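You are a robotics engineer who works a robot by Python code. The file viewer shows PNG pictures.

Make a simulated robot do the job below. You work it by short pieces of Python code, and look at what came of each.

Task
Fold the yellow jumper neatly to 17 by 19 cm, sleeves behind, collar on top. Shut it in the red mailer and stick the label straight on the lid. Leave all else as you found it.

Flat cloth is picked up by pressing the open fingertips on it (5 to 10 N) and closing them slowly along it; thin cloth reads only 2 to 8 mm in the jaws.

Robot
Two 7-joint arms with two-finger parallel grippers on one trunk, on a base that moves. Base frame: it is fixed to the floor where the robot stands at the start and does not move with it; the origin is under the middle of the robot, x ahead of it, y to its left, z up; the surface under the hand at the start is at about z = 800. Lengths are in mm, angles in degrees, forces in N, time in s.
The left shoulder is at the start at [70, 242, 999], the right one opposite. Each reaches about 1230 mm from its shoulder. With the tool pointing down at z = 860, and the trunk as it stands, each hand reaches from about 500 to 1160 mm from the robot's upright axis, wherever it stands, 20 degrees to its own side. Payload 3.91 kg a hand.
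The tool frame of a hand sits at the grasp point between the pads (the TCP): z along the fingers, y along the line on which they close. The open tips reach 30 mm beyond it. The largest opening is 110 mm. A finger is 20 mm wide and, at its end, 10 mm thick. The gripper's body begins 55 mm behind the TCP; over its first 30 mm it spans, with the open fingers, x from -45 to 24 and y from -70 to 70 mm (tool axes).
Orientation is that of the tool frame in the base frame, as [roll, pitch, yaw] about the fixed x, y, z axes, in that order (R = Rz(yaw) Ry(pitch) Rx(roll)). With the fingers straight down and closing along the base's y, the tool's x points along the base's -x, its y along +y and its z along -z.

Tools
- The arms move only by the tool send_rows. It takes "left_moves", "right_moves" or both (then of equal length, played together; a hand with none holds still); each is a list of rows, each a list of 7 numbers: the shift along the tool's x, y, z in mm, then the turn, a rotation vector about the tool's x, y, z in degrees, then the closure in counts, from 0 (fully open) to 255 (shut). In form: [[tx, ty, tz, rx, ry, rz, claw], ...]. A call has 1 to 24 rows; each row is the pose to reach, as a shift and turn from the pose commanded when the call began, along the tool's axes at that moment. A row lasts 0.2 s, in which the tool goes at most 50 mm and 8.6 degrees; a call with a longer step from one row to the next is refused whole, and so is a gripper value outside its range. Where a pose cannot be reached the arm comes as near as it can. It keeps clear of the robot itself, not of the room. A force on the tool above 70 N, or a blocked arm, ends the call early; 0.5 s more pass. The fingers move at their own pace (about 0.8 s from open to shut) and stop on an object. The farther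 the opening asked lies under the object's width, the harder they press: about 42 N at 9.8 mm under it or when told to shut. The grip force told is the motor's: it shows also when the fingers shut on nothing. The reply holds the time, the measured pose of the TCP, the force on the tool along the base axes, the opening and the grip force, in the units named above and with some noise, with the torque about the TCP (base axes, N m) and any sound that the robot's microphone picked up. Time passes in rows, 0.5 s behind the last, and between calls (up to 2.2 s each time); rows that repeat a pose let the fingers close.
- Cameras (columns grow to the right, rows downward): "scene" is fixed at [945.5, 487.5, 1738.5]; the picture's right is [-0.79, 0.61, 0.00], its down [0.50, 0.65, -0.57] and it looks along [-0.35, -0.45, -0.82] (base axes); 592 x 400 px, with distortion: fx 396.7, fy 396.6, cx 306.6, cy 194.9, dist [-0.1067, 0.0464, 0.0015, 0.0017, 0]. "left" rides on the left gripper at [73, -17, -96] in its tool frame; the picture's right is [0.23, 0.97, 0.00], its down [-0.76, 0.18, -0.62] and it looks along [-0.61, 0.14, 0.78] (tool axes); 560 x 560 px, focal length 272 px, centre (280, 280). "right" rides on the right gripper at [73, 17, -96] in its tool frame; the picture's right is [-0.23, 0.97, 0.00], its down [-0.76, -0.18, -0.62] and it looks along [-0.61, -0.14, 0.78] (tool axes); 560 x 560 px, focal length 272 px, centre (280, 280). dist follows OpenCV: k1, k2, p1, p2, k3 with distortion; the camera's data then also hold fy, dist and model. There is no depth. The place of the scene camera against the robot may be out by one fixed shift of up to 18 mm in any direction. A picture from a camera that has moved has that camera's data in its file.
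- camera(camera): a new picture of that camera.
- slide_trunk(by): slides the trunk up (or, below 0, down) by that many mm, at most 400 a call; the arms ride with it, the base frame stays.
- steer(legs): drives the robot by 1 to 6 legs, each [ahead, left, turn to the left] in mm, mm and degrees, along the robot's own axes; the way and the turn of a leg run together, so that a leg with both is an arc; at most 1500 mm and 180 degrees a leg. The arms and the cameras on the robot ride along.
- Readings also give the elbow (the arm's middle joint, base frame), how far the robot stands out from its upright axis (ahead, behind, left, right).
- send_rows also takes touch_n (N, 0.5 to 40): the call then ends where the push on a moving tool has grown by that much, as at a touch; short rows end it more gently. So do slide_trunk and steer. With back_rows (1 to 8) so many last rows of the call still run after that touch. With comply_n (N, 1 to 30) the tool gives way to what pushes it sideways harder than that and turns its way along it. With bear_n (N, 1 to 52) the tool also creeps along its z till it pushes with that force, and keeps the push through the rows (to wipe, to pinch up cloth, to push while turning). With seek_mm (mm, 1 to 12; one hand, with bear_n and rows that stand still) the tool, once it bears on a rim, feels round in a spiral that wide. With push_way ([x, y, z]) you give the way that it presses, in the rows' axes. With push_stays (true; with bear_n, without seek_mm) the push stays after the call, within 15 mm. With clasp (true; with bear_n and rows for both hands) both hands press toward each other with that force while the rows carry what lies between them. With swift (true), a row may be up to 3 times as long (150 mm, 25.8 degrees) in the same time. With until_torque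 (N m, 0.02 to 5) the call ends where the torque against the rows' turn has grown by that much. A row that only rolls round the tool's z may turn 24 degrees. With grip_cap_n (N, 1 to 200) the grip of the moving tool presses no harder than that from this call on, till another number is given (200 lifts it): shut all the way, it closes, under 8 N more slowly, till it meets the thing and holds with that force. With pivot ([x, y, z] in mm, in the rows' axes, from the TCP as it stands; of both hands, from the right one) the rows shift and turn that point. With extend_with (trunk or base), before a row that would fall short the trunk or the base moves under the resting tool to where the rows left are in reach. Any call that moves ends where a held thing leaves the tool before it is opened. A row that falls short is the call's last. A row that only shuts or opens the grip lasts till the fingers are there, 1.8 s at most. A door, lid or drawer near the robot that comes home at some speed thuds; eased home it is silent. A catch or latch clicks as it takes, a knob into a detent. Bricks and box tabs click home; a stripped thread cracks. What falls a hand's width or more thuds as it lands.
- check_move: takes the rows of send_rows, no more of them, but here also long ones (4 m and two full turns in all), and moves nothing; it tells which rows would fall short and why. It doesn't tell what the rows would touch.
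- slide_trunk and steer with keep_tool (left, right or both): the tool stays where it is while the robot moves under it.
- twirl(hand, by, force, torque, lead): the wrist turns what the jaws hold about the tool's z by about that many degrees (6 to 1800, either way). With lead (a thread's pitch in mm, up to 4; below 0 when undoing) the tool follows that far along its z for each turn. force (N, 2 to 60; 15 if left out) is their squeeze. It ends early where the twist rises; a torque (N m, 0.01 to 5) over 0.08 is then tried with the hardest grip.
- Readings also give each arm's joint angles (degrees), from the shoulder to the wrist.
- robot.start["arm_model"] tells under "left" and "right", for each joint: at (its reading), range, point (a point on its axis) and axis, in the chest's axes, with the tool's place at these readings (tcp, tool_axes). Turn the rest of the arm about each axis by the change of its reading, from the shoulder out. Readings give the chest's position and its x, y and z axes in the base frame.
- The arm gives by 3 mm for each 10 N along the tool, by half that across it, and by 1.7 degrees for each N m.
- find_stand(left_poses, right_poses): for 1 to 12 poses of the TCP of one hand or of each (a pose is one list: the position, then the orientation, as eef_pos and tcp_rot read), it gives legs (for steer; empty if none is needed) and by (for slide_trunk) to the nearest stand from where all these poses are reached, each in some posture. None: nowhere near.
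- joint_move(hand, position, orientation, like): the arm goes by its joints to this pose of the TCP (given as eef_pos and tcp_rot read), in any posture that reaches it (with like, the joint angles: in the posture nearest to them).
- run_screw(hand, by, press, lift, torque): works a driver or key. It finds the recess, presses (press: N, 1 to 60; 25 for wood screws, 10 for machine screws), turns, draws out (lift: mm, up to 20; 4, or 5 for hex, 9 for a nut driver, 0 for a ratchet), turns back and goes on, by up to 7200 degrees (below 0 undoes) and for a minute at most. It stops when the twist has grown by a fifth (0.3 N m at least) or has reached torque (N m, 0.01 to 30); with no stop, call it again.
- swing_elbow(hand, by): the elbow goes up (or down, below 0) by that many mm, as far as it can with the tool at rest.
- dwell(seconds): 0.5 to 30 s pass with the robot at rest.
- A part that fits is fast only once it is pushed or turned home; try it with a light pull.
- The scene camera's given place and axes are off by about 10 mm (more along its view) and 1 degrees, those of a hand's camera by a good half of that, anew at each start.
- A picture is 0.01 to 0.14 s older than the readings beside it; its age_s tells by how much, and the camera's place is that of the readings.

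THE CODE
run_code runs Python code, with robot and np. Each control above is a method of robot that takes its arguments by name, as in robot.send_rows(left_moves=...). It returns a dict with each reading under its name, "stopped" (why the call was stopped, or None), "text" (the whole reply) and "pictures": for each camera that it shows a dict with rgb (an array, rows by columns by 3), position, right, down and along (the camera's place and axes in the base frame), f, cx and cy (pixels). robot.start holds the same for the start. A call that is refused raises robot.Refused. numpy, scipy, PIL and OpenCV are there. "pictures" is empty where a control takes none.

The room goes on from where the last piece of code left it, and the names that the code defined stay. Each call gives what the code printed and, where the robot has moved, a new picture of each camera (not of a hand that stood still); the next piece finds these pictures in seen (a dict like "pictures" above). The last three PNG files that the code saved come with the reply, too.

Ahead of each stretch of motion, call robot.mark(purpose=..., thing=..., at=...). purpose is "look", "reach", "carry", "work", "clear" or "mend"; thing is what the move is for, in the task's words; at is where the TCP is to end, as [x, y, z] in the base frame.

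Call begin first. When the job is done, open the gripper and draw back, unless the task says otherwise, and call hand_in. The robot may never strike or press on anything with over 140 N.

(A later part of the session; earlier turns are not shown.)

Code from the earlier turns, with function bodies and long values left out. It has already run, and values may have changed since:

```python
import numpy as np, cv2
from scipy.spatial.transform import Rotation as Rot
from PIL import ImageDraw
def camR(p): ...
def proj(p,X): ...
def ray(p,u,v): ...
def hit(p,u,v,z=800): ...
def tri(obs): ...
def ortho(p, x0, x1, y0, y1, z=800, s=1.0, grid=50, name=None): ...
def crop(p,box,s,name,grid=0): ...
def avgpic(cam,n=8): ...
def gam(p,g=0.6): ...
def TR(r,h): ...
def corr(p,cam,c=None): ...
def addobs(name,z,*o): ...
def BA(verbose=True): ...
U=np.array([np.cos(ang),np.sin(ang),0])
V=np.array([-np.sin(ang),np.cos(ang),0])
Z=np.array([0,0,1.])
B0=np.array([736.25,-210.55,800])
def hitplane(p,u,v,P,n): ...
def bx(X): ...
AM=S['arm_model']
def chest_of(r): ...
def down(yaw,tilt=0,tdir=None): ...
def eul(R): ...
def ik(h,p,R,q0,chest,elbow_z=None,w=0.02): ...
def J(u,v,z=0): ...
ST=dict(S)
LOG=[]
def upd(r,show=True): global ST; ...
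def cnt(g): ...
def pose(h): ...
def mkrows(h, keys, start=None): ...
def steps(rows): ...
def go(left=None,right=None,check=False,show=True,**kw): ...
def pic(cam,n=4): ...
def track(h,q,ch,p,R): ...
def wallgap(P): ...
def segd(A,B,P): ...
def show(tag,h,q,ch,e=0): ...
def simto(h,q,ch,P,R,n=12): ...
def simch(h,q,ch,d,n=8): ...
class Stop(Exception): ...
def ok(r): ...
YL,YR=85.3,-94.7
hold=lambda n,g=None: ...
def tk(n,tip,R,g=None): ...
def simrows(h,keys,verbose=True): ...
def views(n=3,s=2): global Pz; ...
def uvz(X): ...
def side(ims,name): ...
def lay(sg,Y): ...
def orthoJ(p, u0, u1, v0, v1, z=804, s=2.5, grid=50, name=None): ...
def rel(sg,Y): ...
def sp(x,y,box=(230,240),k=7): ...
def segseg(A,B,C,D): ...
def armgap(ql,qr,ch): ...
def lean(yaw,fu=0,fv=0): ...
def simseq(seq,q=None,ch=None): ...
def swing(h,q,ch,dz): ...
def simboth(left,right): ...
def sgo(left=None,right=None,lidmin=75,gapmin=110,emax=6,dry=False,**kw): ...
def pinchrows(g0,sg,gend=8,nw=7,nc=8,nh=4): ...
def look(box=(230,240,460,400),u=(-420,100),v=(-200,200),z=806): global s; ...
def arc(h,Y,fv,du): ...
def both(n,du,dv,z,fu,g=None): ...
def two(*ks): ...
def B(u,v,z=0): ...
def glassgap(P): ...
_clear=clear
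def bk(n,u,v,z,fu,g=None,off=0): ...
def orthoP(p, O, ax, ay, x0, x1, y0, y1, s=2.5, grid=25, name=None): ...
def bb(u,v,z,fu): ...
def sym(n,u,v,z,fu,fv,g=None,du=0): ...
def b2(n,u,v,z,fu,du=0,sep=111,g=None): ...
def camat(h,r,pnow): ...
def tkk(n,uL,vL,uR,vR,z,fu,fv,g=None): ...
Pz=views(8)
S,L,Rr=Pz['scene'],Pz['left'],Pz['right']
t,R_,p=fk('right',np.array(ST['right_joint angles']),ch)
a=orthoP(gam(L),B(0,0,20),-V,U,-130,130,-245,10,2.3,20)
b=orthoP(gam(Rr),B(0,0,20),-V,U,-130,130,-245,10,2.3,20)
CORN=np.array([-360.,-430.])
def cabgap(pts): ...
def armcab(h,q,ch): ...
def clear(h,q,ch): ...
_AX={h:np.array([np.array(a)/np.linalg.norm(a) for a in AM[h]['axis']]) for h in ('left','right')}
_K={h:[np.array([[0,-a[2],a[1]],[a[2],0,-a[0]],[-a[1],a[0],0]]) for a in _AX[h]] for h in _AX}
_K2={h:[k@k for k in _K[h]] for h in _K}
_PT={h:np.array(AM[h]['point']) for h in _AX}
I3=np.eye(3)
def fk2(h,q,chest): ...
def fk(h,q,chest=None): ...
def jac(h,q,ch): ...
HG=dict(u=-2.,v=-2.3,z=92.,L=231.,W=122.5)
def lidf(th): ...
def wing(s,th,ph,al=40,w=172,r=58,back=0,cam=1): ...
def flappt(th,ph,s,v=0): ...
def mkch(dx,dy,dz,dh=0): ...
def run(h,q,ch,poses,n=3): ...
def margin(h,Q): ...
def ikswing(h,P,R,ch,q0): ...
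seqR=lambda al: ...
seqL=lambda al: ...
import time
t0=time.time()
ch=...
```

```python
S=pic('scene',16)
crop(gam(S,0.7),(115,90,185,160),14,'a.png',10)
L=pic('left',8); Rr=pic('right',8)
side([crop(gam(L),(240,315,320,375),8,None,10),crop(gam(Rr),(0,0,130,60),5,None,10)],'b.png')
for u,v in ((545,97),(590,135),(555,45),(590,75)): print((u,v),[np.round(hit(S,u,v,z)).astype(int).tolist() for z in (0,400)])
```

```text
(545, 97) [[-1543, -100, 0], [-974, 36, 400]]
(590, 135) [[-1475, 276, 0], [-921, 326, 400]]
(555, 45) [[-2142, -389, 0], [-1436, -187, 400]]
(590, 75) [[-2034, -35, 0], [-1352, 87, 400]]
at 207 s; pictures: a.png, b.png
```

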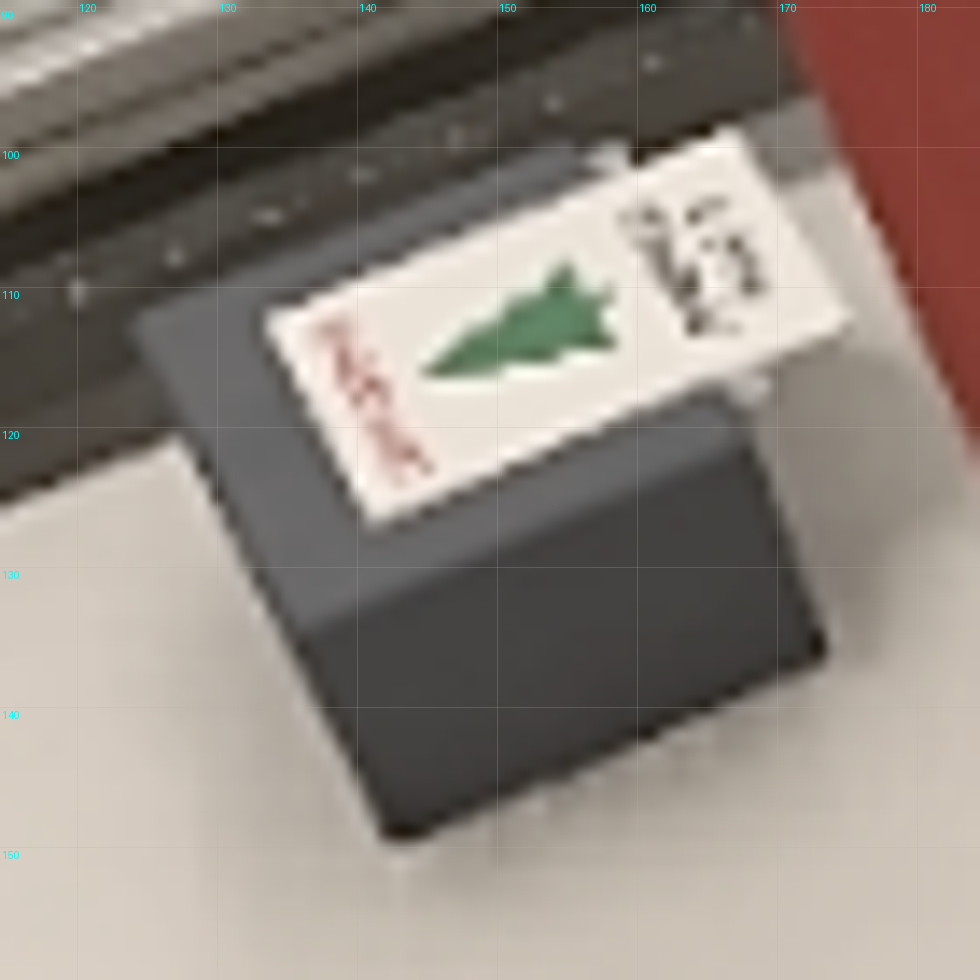

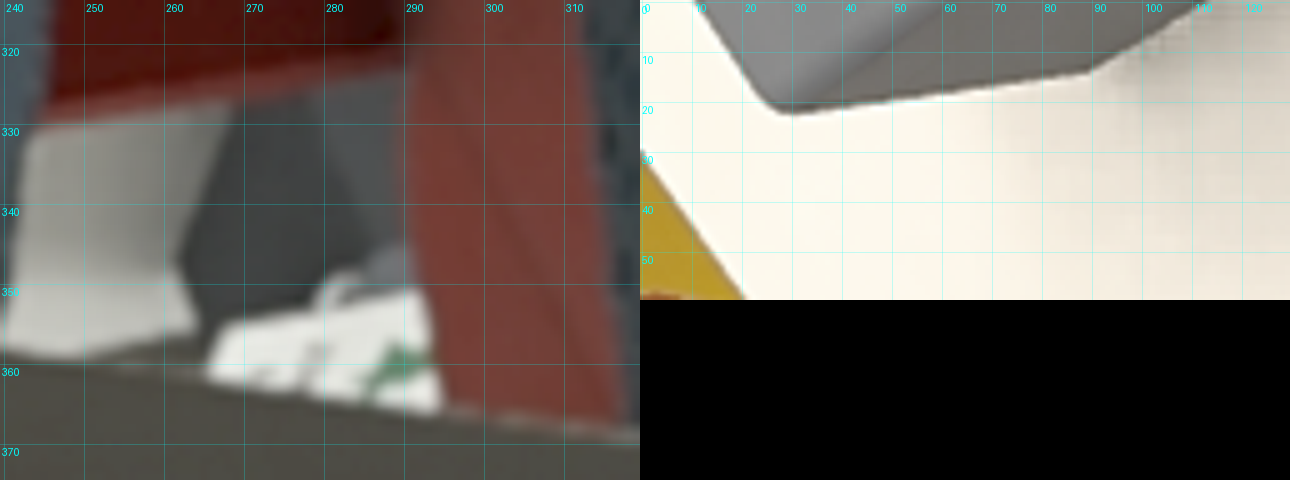

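```python
X,e=tri([(S,175.3,112),(L,267.5,355)]); print('label near-left',np.round(bx(X),1),e); zl=X[2]
X,e=tri([(S,169,117.5),(L,281,349.5)]); print('peel bar left',np.round(bx(X),1),e)
X,e=tri([(S,136,134.5),(Rr,28,21)]); print('block far-left top',np.round(bx(X),1),e)
X,e=tri([(S,142.5,149.8),(Rr,90,13.5)]); print('block far-left foot',np.round(bx(X),1),e)
for z in (zl,zl+5):
    print(z,[np.round(bx(hit(S,u,v,z)),1).tolist() for u,v in ((175.3,112),(166.8,98.2),(133.2,112),(141,127))])
print([np.round(bx(hit(S,u,v,zl-1)),1).tolist() for u,v in ((168,121),(155,99.8),(123.7,112),(136,134.5))])
```

```text
label near-left [   0.8 -266.1   69.6] [array([ 0. , -0.2]), array([ 0.1, -0.4])]
peel bar left [  26.6 -254.7   69.8] [array([ 0. , -0.4]), array([ 0.2, -0.7])]
block far-left top [ 139.7 -238.7   71.4] [array([0.1, 0.1]), array([-0.8, -0.4])]
block far-left foot [ 142.1 -238.3    0.8] [array([0.4, 0.3]), array([-1.9, -1. ])]
869.5971615188964 [[1.3, -265.1, 69.6], [1.1, -341.8, 69.6], [116.2, -342.0, 69.6], [116.4, -263.2, 69.6]]
874.5971615188964 [[2.1, -259.5, 74.6], [1.9, -335.7, 74.6], [116.3, -335.9, 74.6], [116.5, -257.6, 74.6]]
[[35.4, -241.4, 68.6], [36.6, -357.8, 68.6], [142.5, -360.9, 68.6], [139.9, -242.4, 68.6]]
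at 207 s; pictures: none, as the robot has not moved
```

```python
def fwd(pitch,camside):  # fingers toward +u, pitched down; closing in the u-z plane; camera to the left (+1) or right (-1)
    return lean(YL if camside>0 else YR,90-pitch,0)
def seq(h,role,al):
    s=1 if h=='left' else -1; yaw=YL if s>0 else YR
    w,r=(172,58) if al>30 else (183,50)
    a=[wing(s,90,0,al,w,r,back=45),wing(s,90,0,al,w,r),wing(s,84,30,al,w,r),wing(s,76,65,al,w,r),wing(s,66,97,al,w,r),wing(s,52,97,al,w,r)]
    if role=='H': a+=[wing(s,35,94,al,w,r),wing(s,35,94,al,w,r,back=90)]
    else: a+=[wing(s,52,97,al,w,r,back=70),(B(-270,s*60,330),lean(yaw,30,0)),(B(-215,s*30,265),lean(yaw,20,0)),(B(-185,s*30,190),lean(yaw,30,0)),(B(-225,s*10,70),lean(yaw,30,0))]
    return a
def score(h,sq,ch,ezs=(850,925,1000,1075,1150,1225,1300)):
    best=None
    for ez in ezs:
        P,R=sq[0]; q,e,pts=ik(h,P-30*R[:,2],R,np.array(ST[h+'_joint angles']),ch,elbow_z=ez)
        if e>2: continue
        Q,em=run(h,q,ch,sq[1:],2); m=margin(h,Q); cg=min(armcab(h,x,ch) for x in Q); mm=m.copy(); mm[3]=min(144-Q[:,3].max(),Q[:,3].min()-30)
        sc=min(mm.min()*2,(cg-55)*2,60)-em*3
        if best is None or sc>best[0]: best=(round(sc),int(pts[3][2]),np.round(Q[0]).astype(int).tolist(),np.round(m).astype(int).tolist(),round(cg),float(round(em,1)))
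    return best
res=[]; t0=time.time()
for dx in (0,-100,-200):
  for dy in (150,300):
    for dh in (0,-20):
      for dz in (120,):
        ch=mkch(dx,dy,dz,dh)
        o={k:score(*k[:1],seq(*k),ch) for k in (('right','H',40),('left','F',25),('left','H',40),('right','F',30))}
        print((dx,dy,dz,dh),[None if v is None else v[0] for v in o.values()]); res.append(((dx,dy,dz,dh),o))
print(time.time()-t0)
```

```text
(0, 150, 120, 0) [-1, 28, 59, -1]
(0, 150, 120, -20) [23, 12, 44, 16]
(0, 300, 120, 0) [38, 31, 49, 9]
(0, 300, 120, -20) [43, 16, 57, 28]
(-100, 150, 120, 0) [18, 43, 59, 11]
(-100, 150, 120, -20) [12, 31, 59, 37]
(-100, 300, 120, 0) [36, 30, 45, 31]
(-100, 300, 120, -20) [None, 32, 59, -4]
(-200, 150, 120, 0) [16, 3, -2, 28]
(-200, 150, 120, -20) [None, 44, 56, None]
(-200, 300, 120, 0) [None, None, None, None]
(-200, 300, 120, -20) [None, 38, 39, None]
12.310462474822998
at 207 s; pictures: none, as the robot has not moved
```

```python
labR=[(B(-230,-60,190),lean(YR,45,0)),(B(-60,-303,85),fwd(20,-1)),(B(18,-303,70),fwd(20,-1)),(B(-40,-303,130),fwd(20,-1)),(B(-160,-2,140),fwd(20,-1)),(B(-160,-2,104),fwd(20,-1))]
res=[]; t0=time.time()
for dx in (-30,-90,-150):
  for dy in (160,230,300):
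    for dh in (-10,-20,-30):
        ch=mkch(dx,dy,120,dh)
        o=[score('left',seq('left','H',40),ch,(1000,1100,1200,1300))]+[score('right',seq('right','F',al)+labR,ch,(1000,1075,1150,1225,1300)) for al in (30,40)]
        print((dx,dy,dh),[None if v is None else v[0] for v in o]); res.append(((dx,dy,dh),o))
print(time.time()-t0)
res.sort(key=lambda x:-min(x[1][0][0] if x[1][0] else -99,max(v[0] if v else -99 for v in x[1][1:])))
for k,o in res[:4]:
    print(k); [print('  ',v) for v in o]
```

```text
(-30, 160, -10) [59, 17, 19]
(-30, 160, -20) [51, 29, -1]
(-30, 160, -30) [42, 31, 33]
(-30, 230, -10) [57, 20, 20]
(-30, 230, -20) [59, 31, 31]
(-30, 230, -30) [49, 36, 21]
(-30, 300, -10) [48, 25, 25]
(-30, 300, -20) [59, 35, 29]
(-30, 300, -30) [58, 16, -10]
(-90, 160, -10) [59, 33, 21]
(-90, 160, -20) [59, 39, 24]
(-90, 160, -30) [55, 10, -7]
(-90, 230, -10) [59, 34, 30]
(-90, 230, -20) [59, 28, 12]
(-90, 230, -30) [59, -15, None]
(-90, 300, -10) [55, 36, 18]
(-90, 300, -20) [58, 6, None]
(-90, 300, -30) [59, None, None]
(-150, 160, -10) [59, 32, 17]
(-150, 160, -20) [59, -4, None]
(-150, 160, -30) [59, None, None]
(-150, 230, -10) [53, 16, -3]
(-150, 230, -20) [59, None, None]
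(-150, 230, -30) [59, None, None]
(-150, 300, -10) [42, -12, None]
(-150, 300, -20) [58, None, None]
(-150, 300, -30) [59, None, None]
16.37738847732544
(-90, 160, -20)
   (59, 1299, [57, 49, -63, 83, 101, -62, -55], [81, 53, 79, 33, 63, 34, 67], 526, 0.2)
   (39, 1299, [67, 20, -60, 52, 89, -87, -79], [82, 41, 61, 22, 75, 28, 92], 75, 0.3)
   (24, 1225, [57, 10, -25, 46, 67, -100, -88], [61, 13, 94, 22, 97, 15, 83], 77, 0.3)
(-30, 230, -30)
   (49, 1199, [31, 50, -30, 96, 84, -70, -43], [59, 36, 108, 25, 76, 39, 75], 526, 0.3)
   (36, 1299, [67, 13, -59, 49, 87, -91, -85], [80, 35, 60, 21, 77, 24, 87], 103, 0.3)
   (21, 1299, [67, 13, -60, 41, 97, -90, -92], [70, 34, 61, 21, 67, 25, 80], 77, 0.3)
(-90, 300, -10)
   (55, 1299, [67, 25, -74, 69, 99, -60, -52], [98, 33, 61, 47, 65, 28, 65], 526, 0.2)
   (36, 1299, [63, 35, -48, 49, 87, -93, -89], [67, 57, 82, 20, 77, 22, 83], 115, 0.3)
   (18, 1299, [63, 34, -47, 40, 95, -94, -96], [60, 48, 83, 20, 69, 21, 76], 77, 0.3)
(-30, 300, -20)
   (59, 1199, [47, 36, -48, 88, 81, -69, -42], [75, 31, 87, 35, 83, 34, 75], 526, 0.3)
   (35, 1299, [65, 29, -56, 53, 90, -91, -87], [72, 51, 70, 18, 74, 24, 85], 114, 0.3)
   (29, 1299, [65, 28, -57, 45, 100, -91, -94], [64, 49, 70, 18, 64, 24, 78], 77, 0.3)
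at 207 s; pictures: none, as the robot has not moved
```

```python
def report(h,Q,ch,em):
    m=margin(h,Q); cg=min(armcab(h,x,ch) for x in Q); wg=min(wallgap(fk(h,x,ch)[2][3]) for x in Q)
    return f'{h} q0 {np.round(Q[0]).astype(int).tolist()} qend {np.round(Q[-1]).astype(int).tolist()} marg {np.round(m).astype(int).tolist()} cab {cg:.0f} wall {wg:.0f} err {em:.1f} elb {np.round(fk(h,Q[0],ch)[2][3]).astype(int).tolist()}'
for st in ((-70,220,120,-15),(-70,220,0,-15),(-40,230,120,-22)):
    ch=mkch(*st); print(st)
    for h,sq in (('left',seq('left','H',40)),('right',seq('right','F',30)+labR)):
        q0=np.array(ST[h+'_joint angles'],float); t,R_,_=fk(h,q0,ch); print(' tips after drive',np.round(bx(t+30*R_[:,2])))
        for sw in (0,60,120,180):
            q=swing(h,q0,ch,sw) if sw else q0
            Q,em=run(h,q,ch,sq,3); print('  ',sw,report(h,Q,ch,em))
```

```text
(-70, 220, 120, -15)
 tips after drive [-222.  127.  322.]
   0 left q0 [39, 26, -50, 118, 33, -100, -34] qend [-8, 1, -33, 98, -99, -46, 97] marg [58, 15, 97, 26, 65, 15, 75] cab 526 wall 417 err 0.2 elb [344, 427, 1119]
   60 left q0 [47, 32, -60, 119, 38, -94, -26] qend [0, 11, -46, 98, -88, -59, 96] marg [66, 27, 87, 25, 76, 21, 75] cab 526 wall 373 err 0.2 elb [386, 457, 1180]
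   120 left q0 [56, 35, -71, 119, 43, -89, -19] qend [9, 17, -59, 98, -79, -71, 98] marg [75, 36, 76, 25, 76, 26, 73] cab 526 wall 342 err 0.2 elb [419, 474, 1242]
   180 left q0 [65, 37, -81, 119, 47, -83, -14] qend [18, 21, -70, 98, -72, -80, 100] marg [84, 42, 66, 25, 69, 32, 70] cab 526 wall 320 err 0.2 elb [445, 481, 1302]
 tips after drive [-275.  -64.  322.]
   0 right q0 [32, 39, -42, 125, 35, -98, -30] qend [12, 25, -43, 99, -28, -38, -29] marg [64, 38, 88, 18, 91, 17, 90] cab 103 wall 1209 err 0.3 elb [13, -542, 1133]
   60 right q0 [40, 45, -52, 125, 40, -93, -23] qend [18, 30, -53, 99, -31, -42, -18] marg [68, 48, 79, 18, 82, 22, 91] cab 98 wall 1296 err 0.3 elb [27, -586, 1194]
   120 right q0 [50, 49, -64, 125, 44, -87, -17] qend [26, 34, -64, 99, -31, -47, -8] marg [75, 52, 69, 18, 74, 27, 91] cab 85 wall 1375 err 0.3 elb [43, -617, 1254]
   180 right q0 [61, 51, -77, 125, 47, -82, -11] qend [35, 37, -77, 99, -31, -51, 2] marg [85, 55, 57, 18, 65, 32, 91] cab 71 wall 1395 err 0.3 elb [60, -636, 1316]
(-70, 220, 0, -15)
 tips after drive [-222.  127.  202.]
   0 left q0 [39, 26, -50, 118, 33, -100, -34] qend [0, 9, -43, 111, -80, -58, 80] marg [66, 23, 97, 26, 84, 15, 92] cab 526 wall 423 err 0.2 elb [344, 427, 999]
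   60 left q0 [47, 32, -60, 119, 38, -94, -26] qend [11, 18, -56, 111, -73, -72, 84] marg [77, 34, 87, 25, 83, 21, 87] cab 526 wall 377 err 0.2 elb [386, 457, 1060]
   120 left q0 [56, 35, -71, 119, 43, -89, -19] qend [21, 23, -69, 111, -66, -83, 88] marg [87, 41, 76, 25, 75, 24, 82] cab 526 wall 336 err 0.3 elb [419, 474, 1122]
   180 left q0 [65, 37, -81, 119, 47, -83, -14] qend [32, 26, -81, 111, -59, -93, 93] marg [98, 47, 66, 25, 68, 21, 76] cab 526 wall 310 err 0.3 elb [445, 481, 1182]
 tips after drive [-275.  -64.  202.]
   0 right q0 [32, 39, -42, 125, 35, -98, -30] qend [20, 32, -48, 111, -18, -51, -31] marg [72, 43, 88, 14, 89, 10, 96] cab 88 wall 1267 err 0.3 elb [13, -542, 1013]
   60 right q0 [40, 45, -52, 125, 40, -93, -23] qend [27, 36, -58, 111, -19, -53, -21] marg [77, 51, 79, 14, 80, 15, 97] cab 82 wall 1362 err 0.3 elb [27, -586, 1074]
   120 right q0 [50, 49, -64, 125, 44, -87, -17] qend [36, 40, -69, 111, -20, -56, -12] marg [87, 54, 69, 14, 72, 20, 97] cab 74 wall 1397 err 0.3 elb [43, -617, 1134]
   180 right q0 [61, 51, -77, 125, 47, -82, -11] qend [45, 42, -81, 111, -20, -59, -3] marg [94, 57, 57, 14, 64, 25, 97] cab 60 wall 1415 err 0.3 elb [60, -636, 1196]
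(-40, 230, 120, -22)
 tips after drive [-210.   55.  322.]
   0 left q0 [39, 26, -50, 118, 33, -100, -34] qend [-11, 3, -31, 101, -99, -51, 97] marg [55, 18, 97, 26, 65, 15, 75] cab 492 wall 410 err 0.3 elb [412, 373, 1119]
   60 left q0 [47, 32, -60, 119, 38, -94, -26] qend [-3, 14, -45, 101, -88, -65, 96] marg [63, 32, 87, 25, 76, 21, 76] cab 492 wall 348 err 0.2 elb [457, 398, 1180]
   120 left q0 [56, 35, -71, 119, 43, -89, -19] qend [7, 21, -59, 101, -78, -78, 98] marg [73, 42, 76, 25, 75, 26, 73] cab 492 wall 310 err 0.2 elb [492, 410, 1242]
   180 left q0 [65, 37, -81, 119, 47, -83, -14] qend [17, 25, -71, 101, -71, -89, 101] marg [83, 48, 66, 25, 68, 26, 70] cab 492 wall 295 err 0.3 elb [519, 414, 1302]
 tips after drive [-286. -128.  322.]
   0 right q0 [32, 39, -42, 125, 35, -98, -30] qend [13, 22, -46, 99, -26, -36, -34] marg [66, 35, 84, 18, 92, 17, 88] cab 107 wall 1184 err 0.3 elb [-35, -549, 1133]
   60 right q0 [40, 45, -52, 125, 40, -93, -23] qend [19, 27, -56, 99, -29, -40, -23] marg [70, 43, 74, 18, 83, 21, 90] cab 102 wall 1265 err 0.3 elb [-26, -594, 1194]
   120 right q0 [50, 49, -64, 125, 44, -87, -17] qend [27, 31, -66, 99, -31, -44, -12] marg [76, 46, 65, 18, 75, 26, 90] cab 94 wall 1340 err 0.3 elb [-15, -626, 1254]
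   180 right q0 [61, 51, -77, 125, 47, -82, -11] qend [36, 33, -79, 99, -31, -48, -2] marg [86, 48, 54, 18, 66, 30, 90] cab 80 wall 1382 err 0.3 elb [0, -648, 1316]
at 207 s; pictures: none, as the robot has not moved
```

```python
ch=mkch(-65,245,120,-16)
for h,sq in (('left',seq('left','H',40)),('right',seq('right','F',30)+labR)):
    q0=np.array(ST[h+'_joint angles'],float); Q,em=run(h,q0,ch,sq,3); print(report(h,Q,ch,em),'q4min',Q[:,3].min().round())
tR=fk('right',np.array(ST['right_joint angles'],float),mkch(-65,245,0,-16))[0]
robot.mark(purpose='mend',thing='red mailer',at=tR.tolist())
r=upd(robot.steer(legs=[[-97,235,-16]]))
if r.get('stopped'): raise Stop(r['text'])
print('cab',armcab('right',np.array(ST['right_joint angles']),chest_of(ST)))
```

```text
left q0 [39, 26, -50, 118, 33, -100, -34] qend [-6, 1, -36, 96, -98, -49, 97] marg [60, 15, 97, 26, 66, 15, 75] cab 526 wall 402 err 0.3 elb [355, 443, 1119] q4min 79.0
right q0 [32, 39, -42, 125, 35, -98, -30] qend [11, 25, -40, 99, -26, -36, -33] marg [65, 39, 89, 18, 91, 17, 87] cab 109 wall 1195 err 0.3 elb [7, -520, 1133] q4min 55.0
t 208.8 stopped: None
  left [522.0, -50.3, 1023.2] [155.9, 5.3, 69.4] F [-0.1, 0.2, -0.4] gap 29.9 0.2 q [39, 27, -50, 119, 33, -100, -34] elb [355.0, 442.0, 997.0]
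  right [449.2, -240.3, 1023.7] [-155.7, 4.9, -110.7] F [0.4, -0.1, 0.1] gap 29.9 0.1 q [32, 39, -42, 125, 35, -98, -30] elb [6.0, -521.0, 1014.0]
   the right forearm leant on something, up to 10 N | robot x, y, heading: [-153.3, 110.5, -15.7] | stops so far: 2
cab 280.9506867559238
at 209 s; pictures: scene, right, left
```

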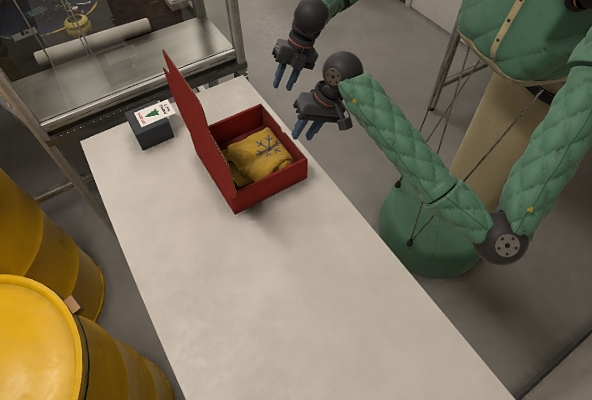

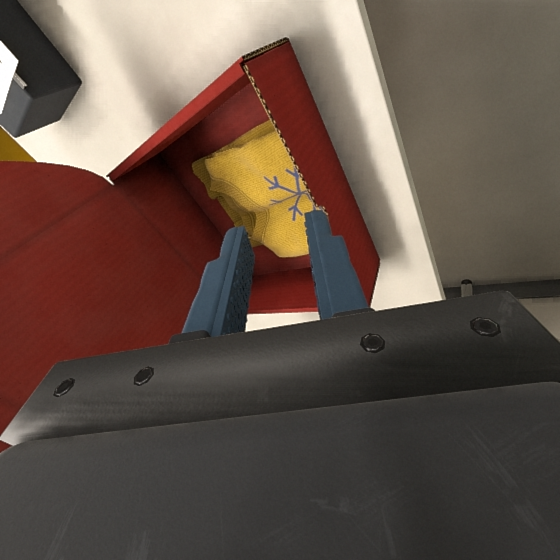

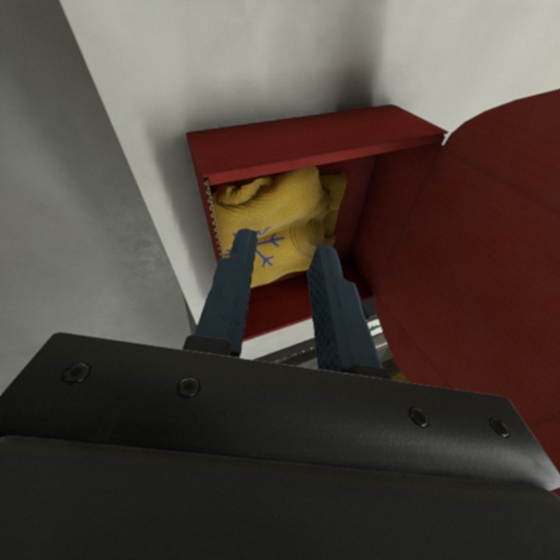

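```python
def boxlines(th=90,pl=0,pr=0,pf=0):
    Ls=[]
    rim=[B(0,131,89),B(-239,131,89),B(-239,-135.5,89),B(0,-135.5,89),B(0,131,89)]; Ls.append(rim)
    Ls.append([B(0,131,0),B(-239,131,0),B(-239,-135.5,0),B(0,-135.5,0)])
    for v in (131,-135.5): Ls.append([B(-239,v,0),B(-239,v,89)])
    H,ew,n=lidf(th); W=HG['W']; Ln=HG['L']
    Ls.append([H+W*V,H+W*V+Ln*ew,H-W*V+Ln*ew,H-W*V,H+W*V])
    for s,ph in ((1,pl),(-1,pr)):
        p=np.radians(ph); er=s*np.cos(p)*V+np.sin(p)*n; O=H+s*W*V
        Ls.append([O+225*ew,O+197*ew+77*er,O+100*ew+77*er])
    c,d,o=flappt(th,pf,0); Ls.append([c+117*V,c+117*V+80*d,c-117*V+80*d,c-117*V])
    return Ls
def overlay(p,Ls,box=None,s=2,name=None,g=0.6):
    box=box or (0,0,p['rgb'].shape[1],p['rgb'].shape[0]); im=crop(gam(p,g),box,s,None); d=ImageDraw.Draw(im,'RGBA')
    for l in Ls:
        for a,b in zip(l[:-1],l[1:]):
            uv=proj(p,np.linspace(a,b,12)); 
            if (uv<-5000).any(): continue
            d.line([((u+.5-box[0])*s,(v+.5-box[1])*s) for u,v in uv],fill=(0,255,255,170))
    if name: im.save(name)
    return im
Pz=views(8); S,L,Rr=Pz['scene'],Pz['left'],Pz['right']
overlay(S,boxlines(91),(150,35,320,220),5.5,'a.png')
overlay(L,boxlines(91),(160,60,560,460),2.5,'b.png')
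overlay(Rr,boxlines(91),(0,0,420,450),2.3,'c.png')
```

```text
at 209 s; pictures: a.png, b.png, c.png
```

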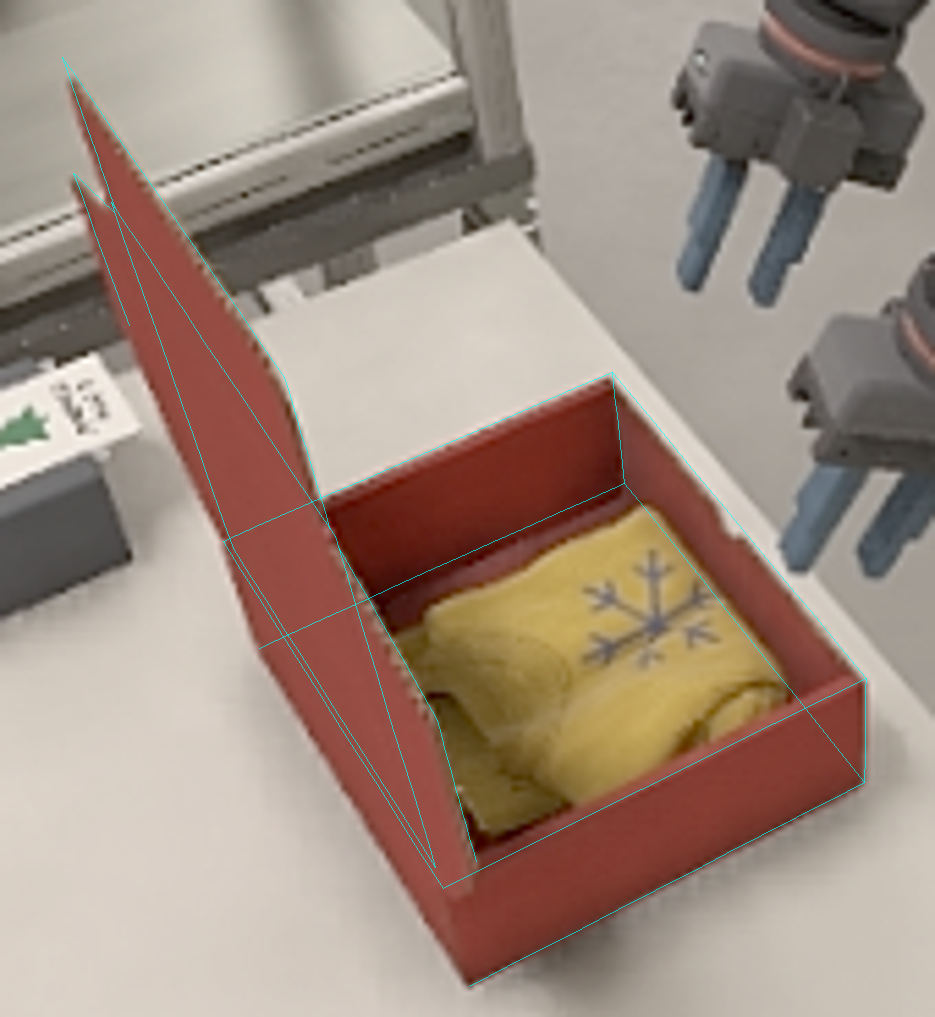

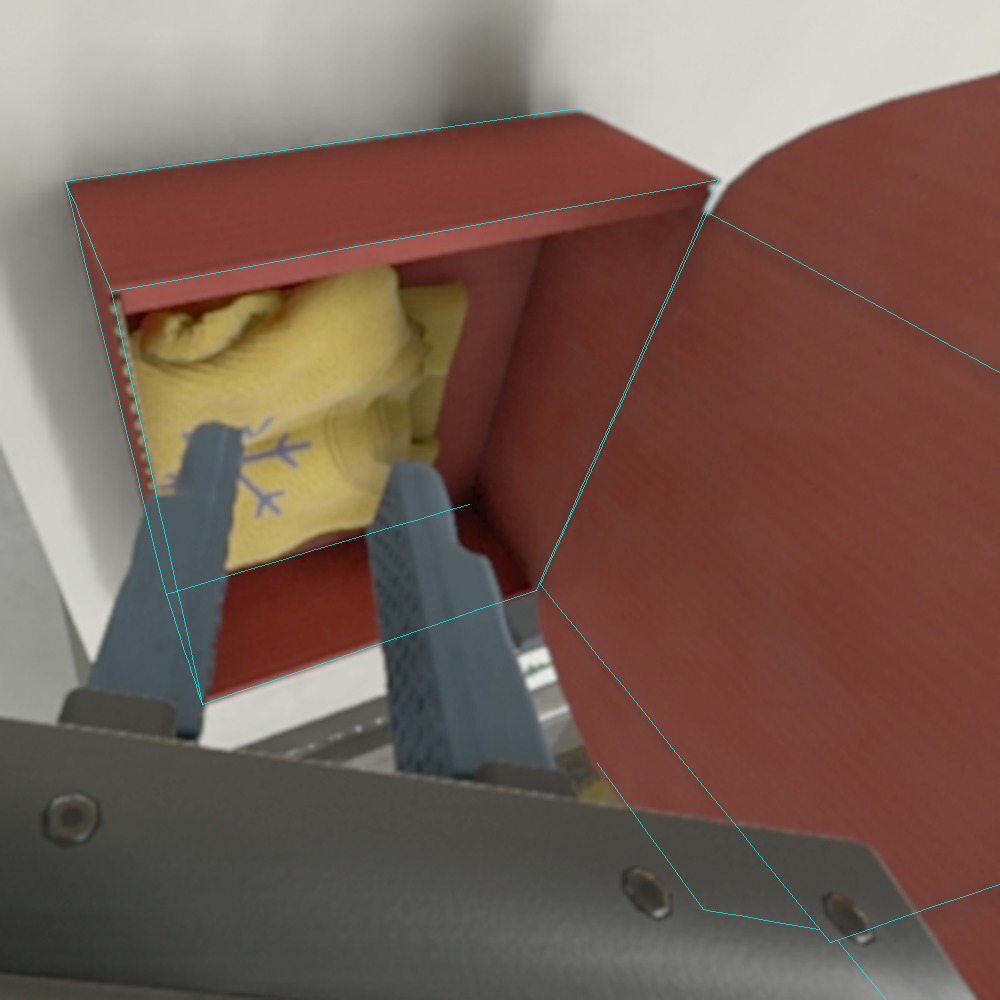

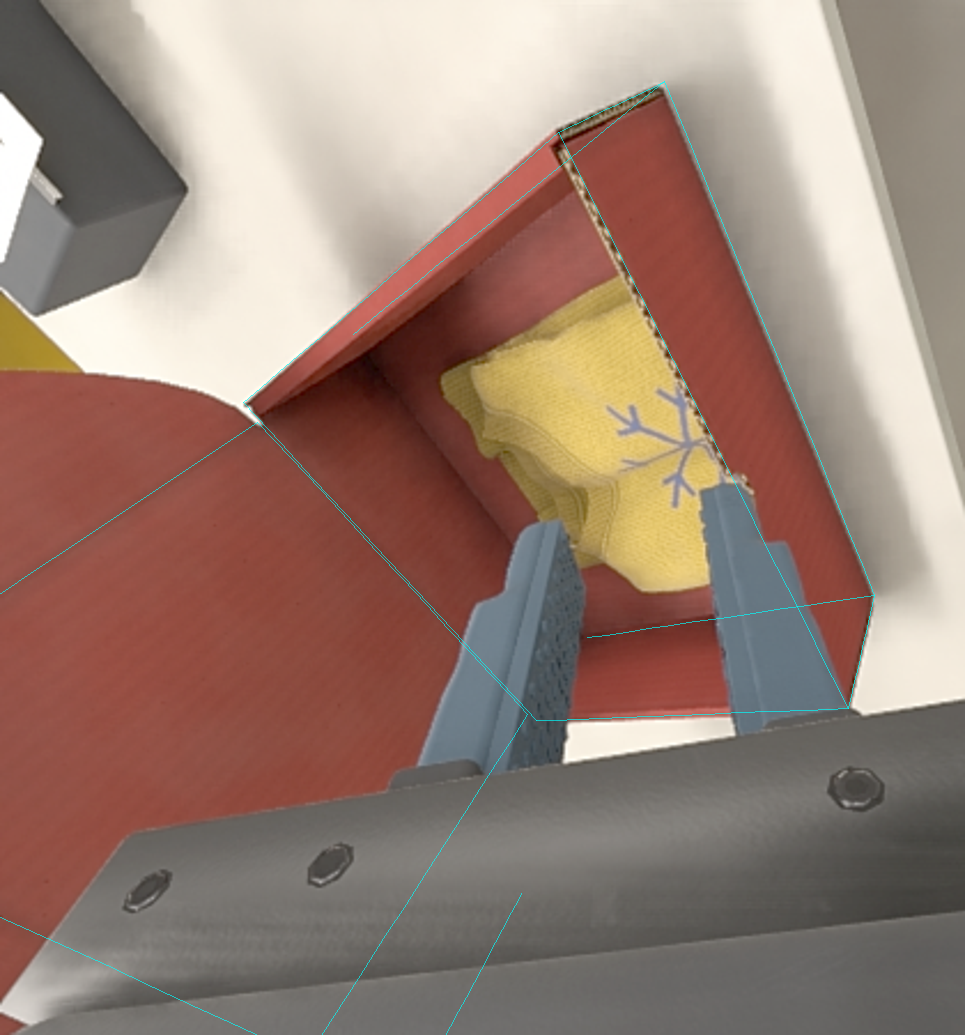

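```python
H,ew,n=lidf(91)
a=orthoP(gam(L,.5),H+n*1,-V,ew,-215,-95,-15,130,4.5,10); b=orthoP(gam(Rr,.5),H+n*1,-V,ew,95,215,-15,130,4.5,10)
side([a,b],'a.png')
orthoP(gam(S,.6),H-n*1,-V,ew,-230,230,-100,330,2.2,25,'b.png')
```

```text
at 209 s; pictures: a.png, b.png
```

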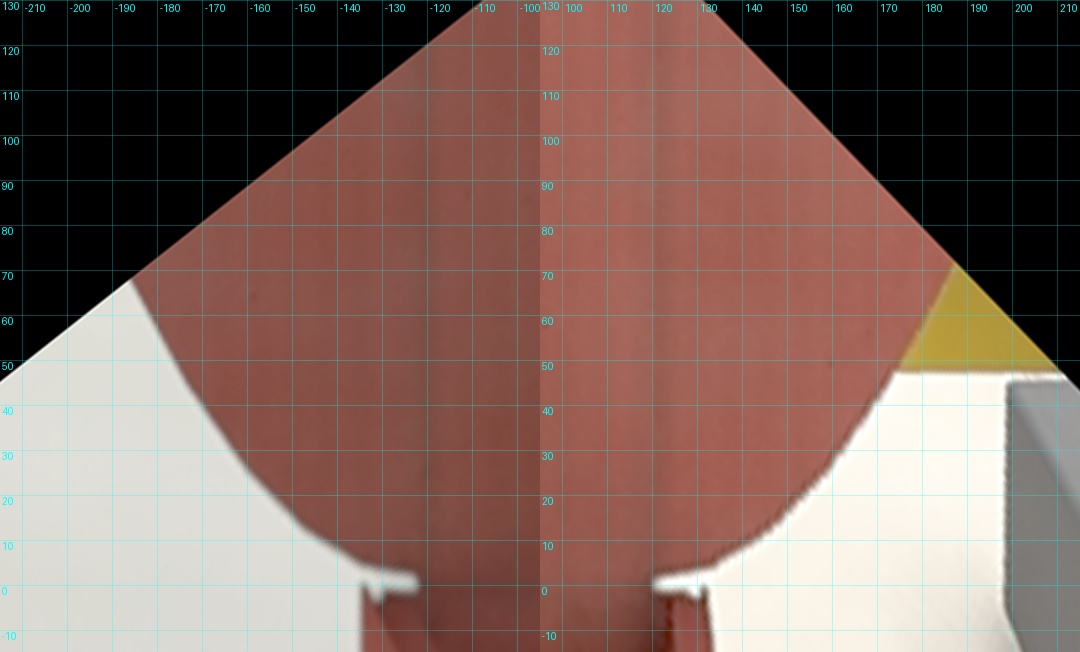

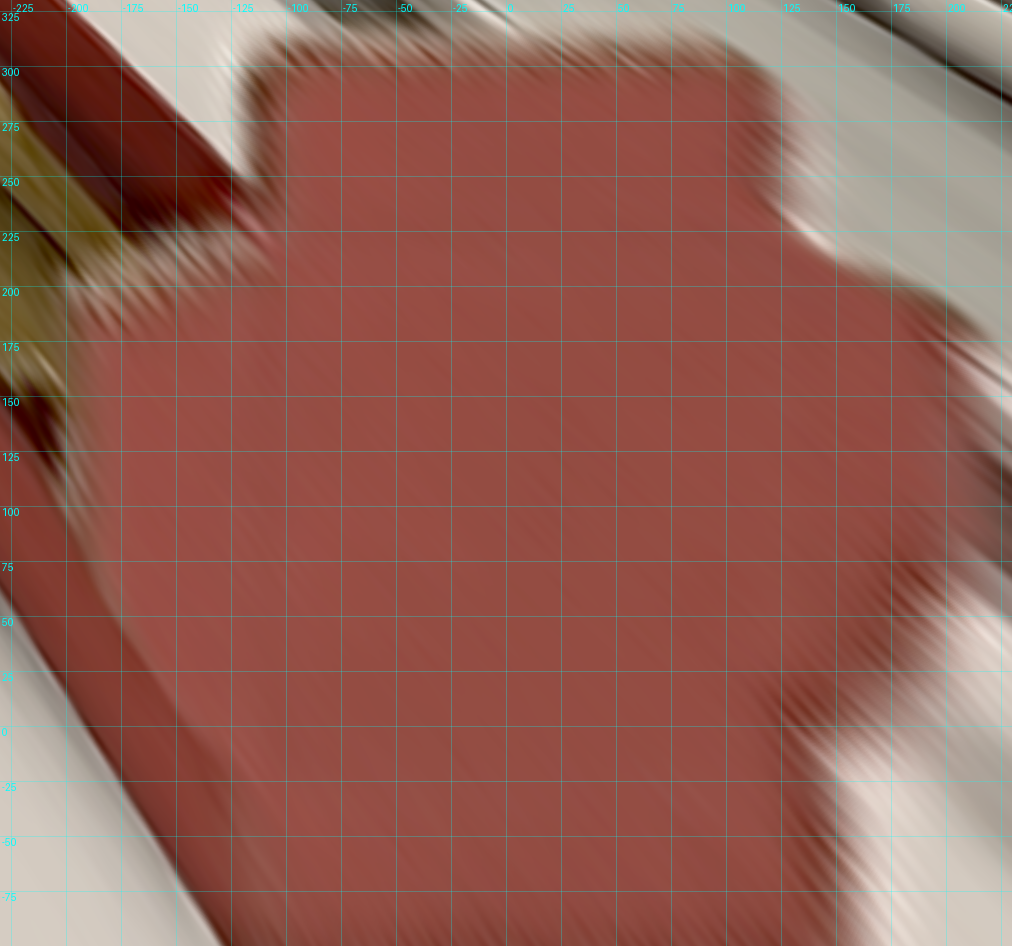

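```python
HG.update(v=-1.8,W=121.)
WO=np.array([(0,3),(13,5),(27,13),(39,26),(52,45),(65,68),(74,90),(77,110),(77,197),(0,225)],float)
from matplotlib.path import Path as _P
```

```text
Traceback (most recent call last):
  File "code103", line 3, in <module>
    from matplotlib.path import Path as _P
ModuleNotFoundError: No module named 'matplotlib'
at 209 s; pictures: none, as the robot has not moved
```

```python
HG.update(v=-1.8,W=121.)
WO=np.array([(0,3),(13,5),(27,13),(39,26),(52,45),(65,68),(74,90),(77,110),(77,197),(0,225)],float)
_g=[(r,w) for r in np.arange(0,78,7) for w in np.arange(3,226,7) if cv2.pointPolygonTest(WO.astype(np.float32),(float(r),float(w)),False)>=0]
WP=np.r_[np.array(_g),np.concatenate([np.linspace(a,b,12) for a,b in zip(WO[:-1],WO[1:])])]
def grid(O,a,b,na,nb): return np.array([O+i*a+j*b for i in np.linspace(0,1,na) for j in np.linspace(0,1,nb)])
def parts(th,pl,pr,pf):
    H,ew,n=lidf(th); W=HG['W']; D={}
    D['lid']=grid(H-W*V,2*W*V,HG['L']*ew,36,34)
    for k,s,ph in (('wl',1,pl),('wr',-1,pr)):
        p=np.radians(ph); er=s*np.cos(p)*V+np.sin(p)*n; D[k]=H+s*W*V+WP[:,:1]*er+WP[:,1:]*ew
    c,d,o=flappt(th,pf,0); D['flap']=grid(c-116*V,232*V,80*d,40,14)
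    D['box']=BOXP; return D
BOXP=np.r_[grid(B(-239,-135.5,0),266.5*V,90*Z,40,14),grid(B(0,131,0),-239*U,90*Z,36,14),grid(B(0,-135.5,0),-239*U,90*Z,36,14),grid(B(0,123,90),-239*U,0*Z,36,1),grid(B(0,-127,90),-239*U,0*Z,36,1),grid(B(0,-135.5,0),266.5*V,90*Z,40,14),
           grid(B(35,-360,70),107*U,120*V,16,18),grid(B(35,-360,0),70*Z,120*V,10,18),grid(B(35,-240,0),70*Z,107*U,10,16)]
def gboxes(h,g):
    cy=-17 if h=='left' else 17; a=g/2
    return dict(f=[((-10,a,10),(10,a+10,30)),((-10,a,-55),(10,a+18,10)),((-10,-a-10,10),(10,-a,30)),((-10,-a-18,-55),(10,-a,10))],
                b=[((-26,-70,-85),(26,70,-55)),((-45,-25,-95),(0,25,-55)),((-35,-70,-115),(30,70,-85)),((-45,-45,-235),(45,45,-115)),((51,cy-22,-118),(95,cy+22,-78))])
def gdist(h,tcp,R,g,P,which='fb'):
    Q=(P-tcp)@R; m=1e9; G=gboxes(h,g)
    for k in which:
        for lo,hi in G[k]: m=min(m,np.linalg.norm(np.maximum(np.maximum(np.array(lo)-Q,Q-np.array(hi)),0),axis=1).min())
    return m
def glow(h,tcp,R,g):
    return min((tcp+R@np.array([x,y,z]))[2] for v in gboxes(h,g).values() for lo,hi in v for x in (lo[0],hi[0]) for y in (lo[1],hi[1]) for z in (lo[2],hi[2]))-800
def rowposes(h,keys,start=None):
    rows,_=mkrows(h,keys,start); p0,R0_=start if start is not None else pose(h)
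    return [(p0+R0_@np.array(r[:3]),R0_@Rot.from_rotvec(r[3:6],degrees=True).as_matrix(),110*(1-r[6]/255)) for r in rows]
def chk(h,keys,state,start=None,which='fb'):
    out={}
    for i,(p,R,g) in enumerate(rowposes(h,keys,start)):
        D=parts(*(state(i+1) if callable(state) else state))
        for k,P in D.items():
            d=gdist(h,p,R,g,P,which)
            if k not in out or d<out[k][0]: out[k]=(int(d),i+1)
        lo=glow(h,p,R,g)
        if 'low' not in out or lo<out['low'][0]: out['low']=(int(lo),i+1)
    print(' chk',h,which,out)
def wk(n,s,th,ph,back=0,g=None):
    al,w,r=(40,172,58) if s>0 else (30,183,50)
    return tk(n,*wing(s,th,ph,al,w,r,back),g)
robot.mark(purpose='reach',thing='red mailer',at=(pose('right')[0]+[0,0,120]).tolist())
ok(upd(robot.slide_trunk(by=120)))
def mid(n,s,k,du,dz): return (n,k[1]+du*U+dz*Z,None if 0 else k[2],k[3])
kl=[wk(18,1,91,0,55,30)]; kr=[wk(18,-1,91,0,48,30)]
chk('left',kl,(91,0,0,0)); chk('right',kr,(91,0,0,0)); sgo(kl,kr,dry=True)
```

```text
t 210.8 stopped: None
  left [522.8, -52.2, 1142.0] [156.0, 5.3, 69.4] F [0.3, 0.2, -0.4] gap 29.9 0.0 q [39, 27, -50, 119, 33, -100, -34] elb [355.0, 442.0, 1116.0]
  right [450.2, -242.0, 1142.6] [-155.8, 5.0, -110.8] F [0.4, -0.1, 0.1] gap 29.9 0.0 q [32, 39, -42, 125, 35, -98, -30] elb [6.0, -522.0, 1134.0]
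   robot x, y, heading: [-153.2, 110.3, -15.7] | stops so far: 2
 chk left fb {'lid': (71, 14), 'wl': (19, 16), 'wr': (297, 6), 'flap': (76, 13), 'box': (213, 2), 'low': (299, 7)}
 chk right fb {'lid': (47, 15), 'wl': (263, 8), 'wr': (19, 16), 'flap': (51, 15), 'box': (215, 3), 'low': (304, 1)}
sim left steps 13.7 2.3 q [41, 24, -27, 83, 71, -86, -51] elb [376, 423, 1133] wall 403 lid 56 err 0.0
sim right steps 18.1 2.3 q [57, 25, -36, 57, 74, -99, -83] elb [216, -464, 1242] wall 152 lid 61 err 0.0
arm gap 227
at 211 s; pictures: scene, right, left
```

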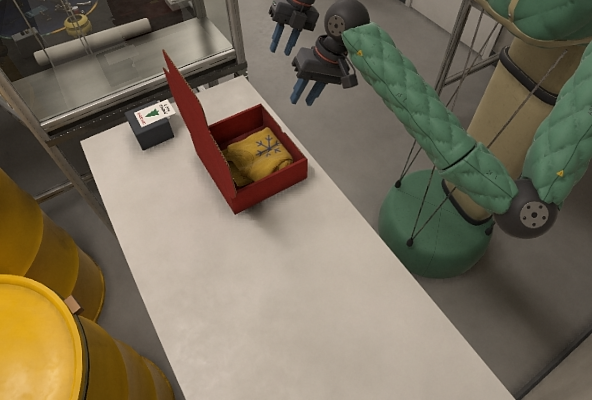

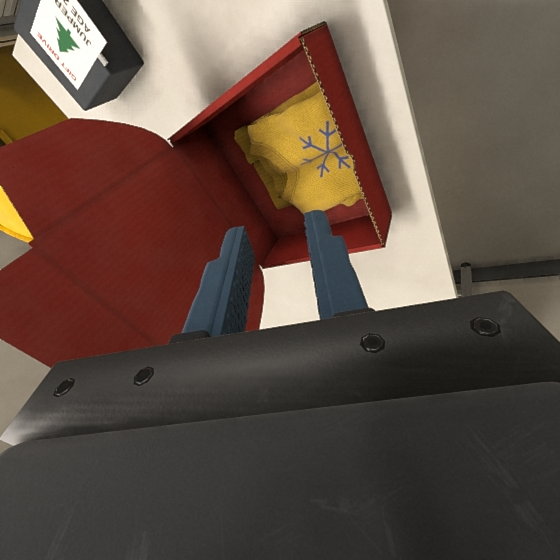

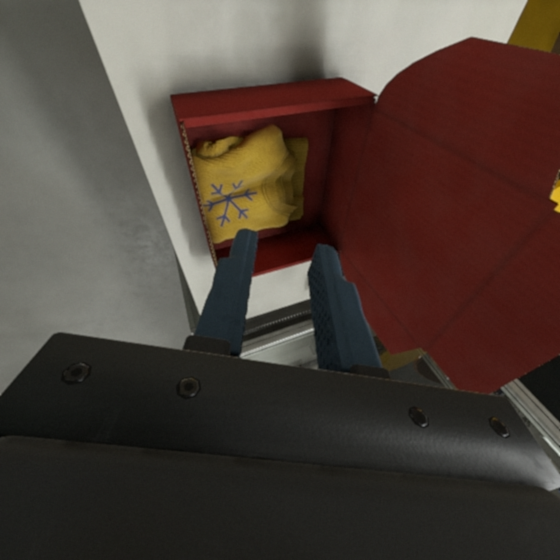

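```python
Pz=views(8); S,L,Rr=Pz['scene'],Pz['left'],Pz['right']; PLAB=Rr
H,ew,n=lidf(91)
orthoP(gam(L,.5),H+n*1,-V,ew,-220,220,-10,330,2.6,20,'a.png'); orthoP(gam(Rr,.5),H+n*1,-V,ew,-220,220,-10,330,2.6,20,'b.png')
orthoP(Rr,B(0,0,70),-V,U,220,380,-20,160,5,10,'c.png')
```

```text
at 211 s; pictures: a.png, b.png, c.png
```

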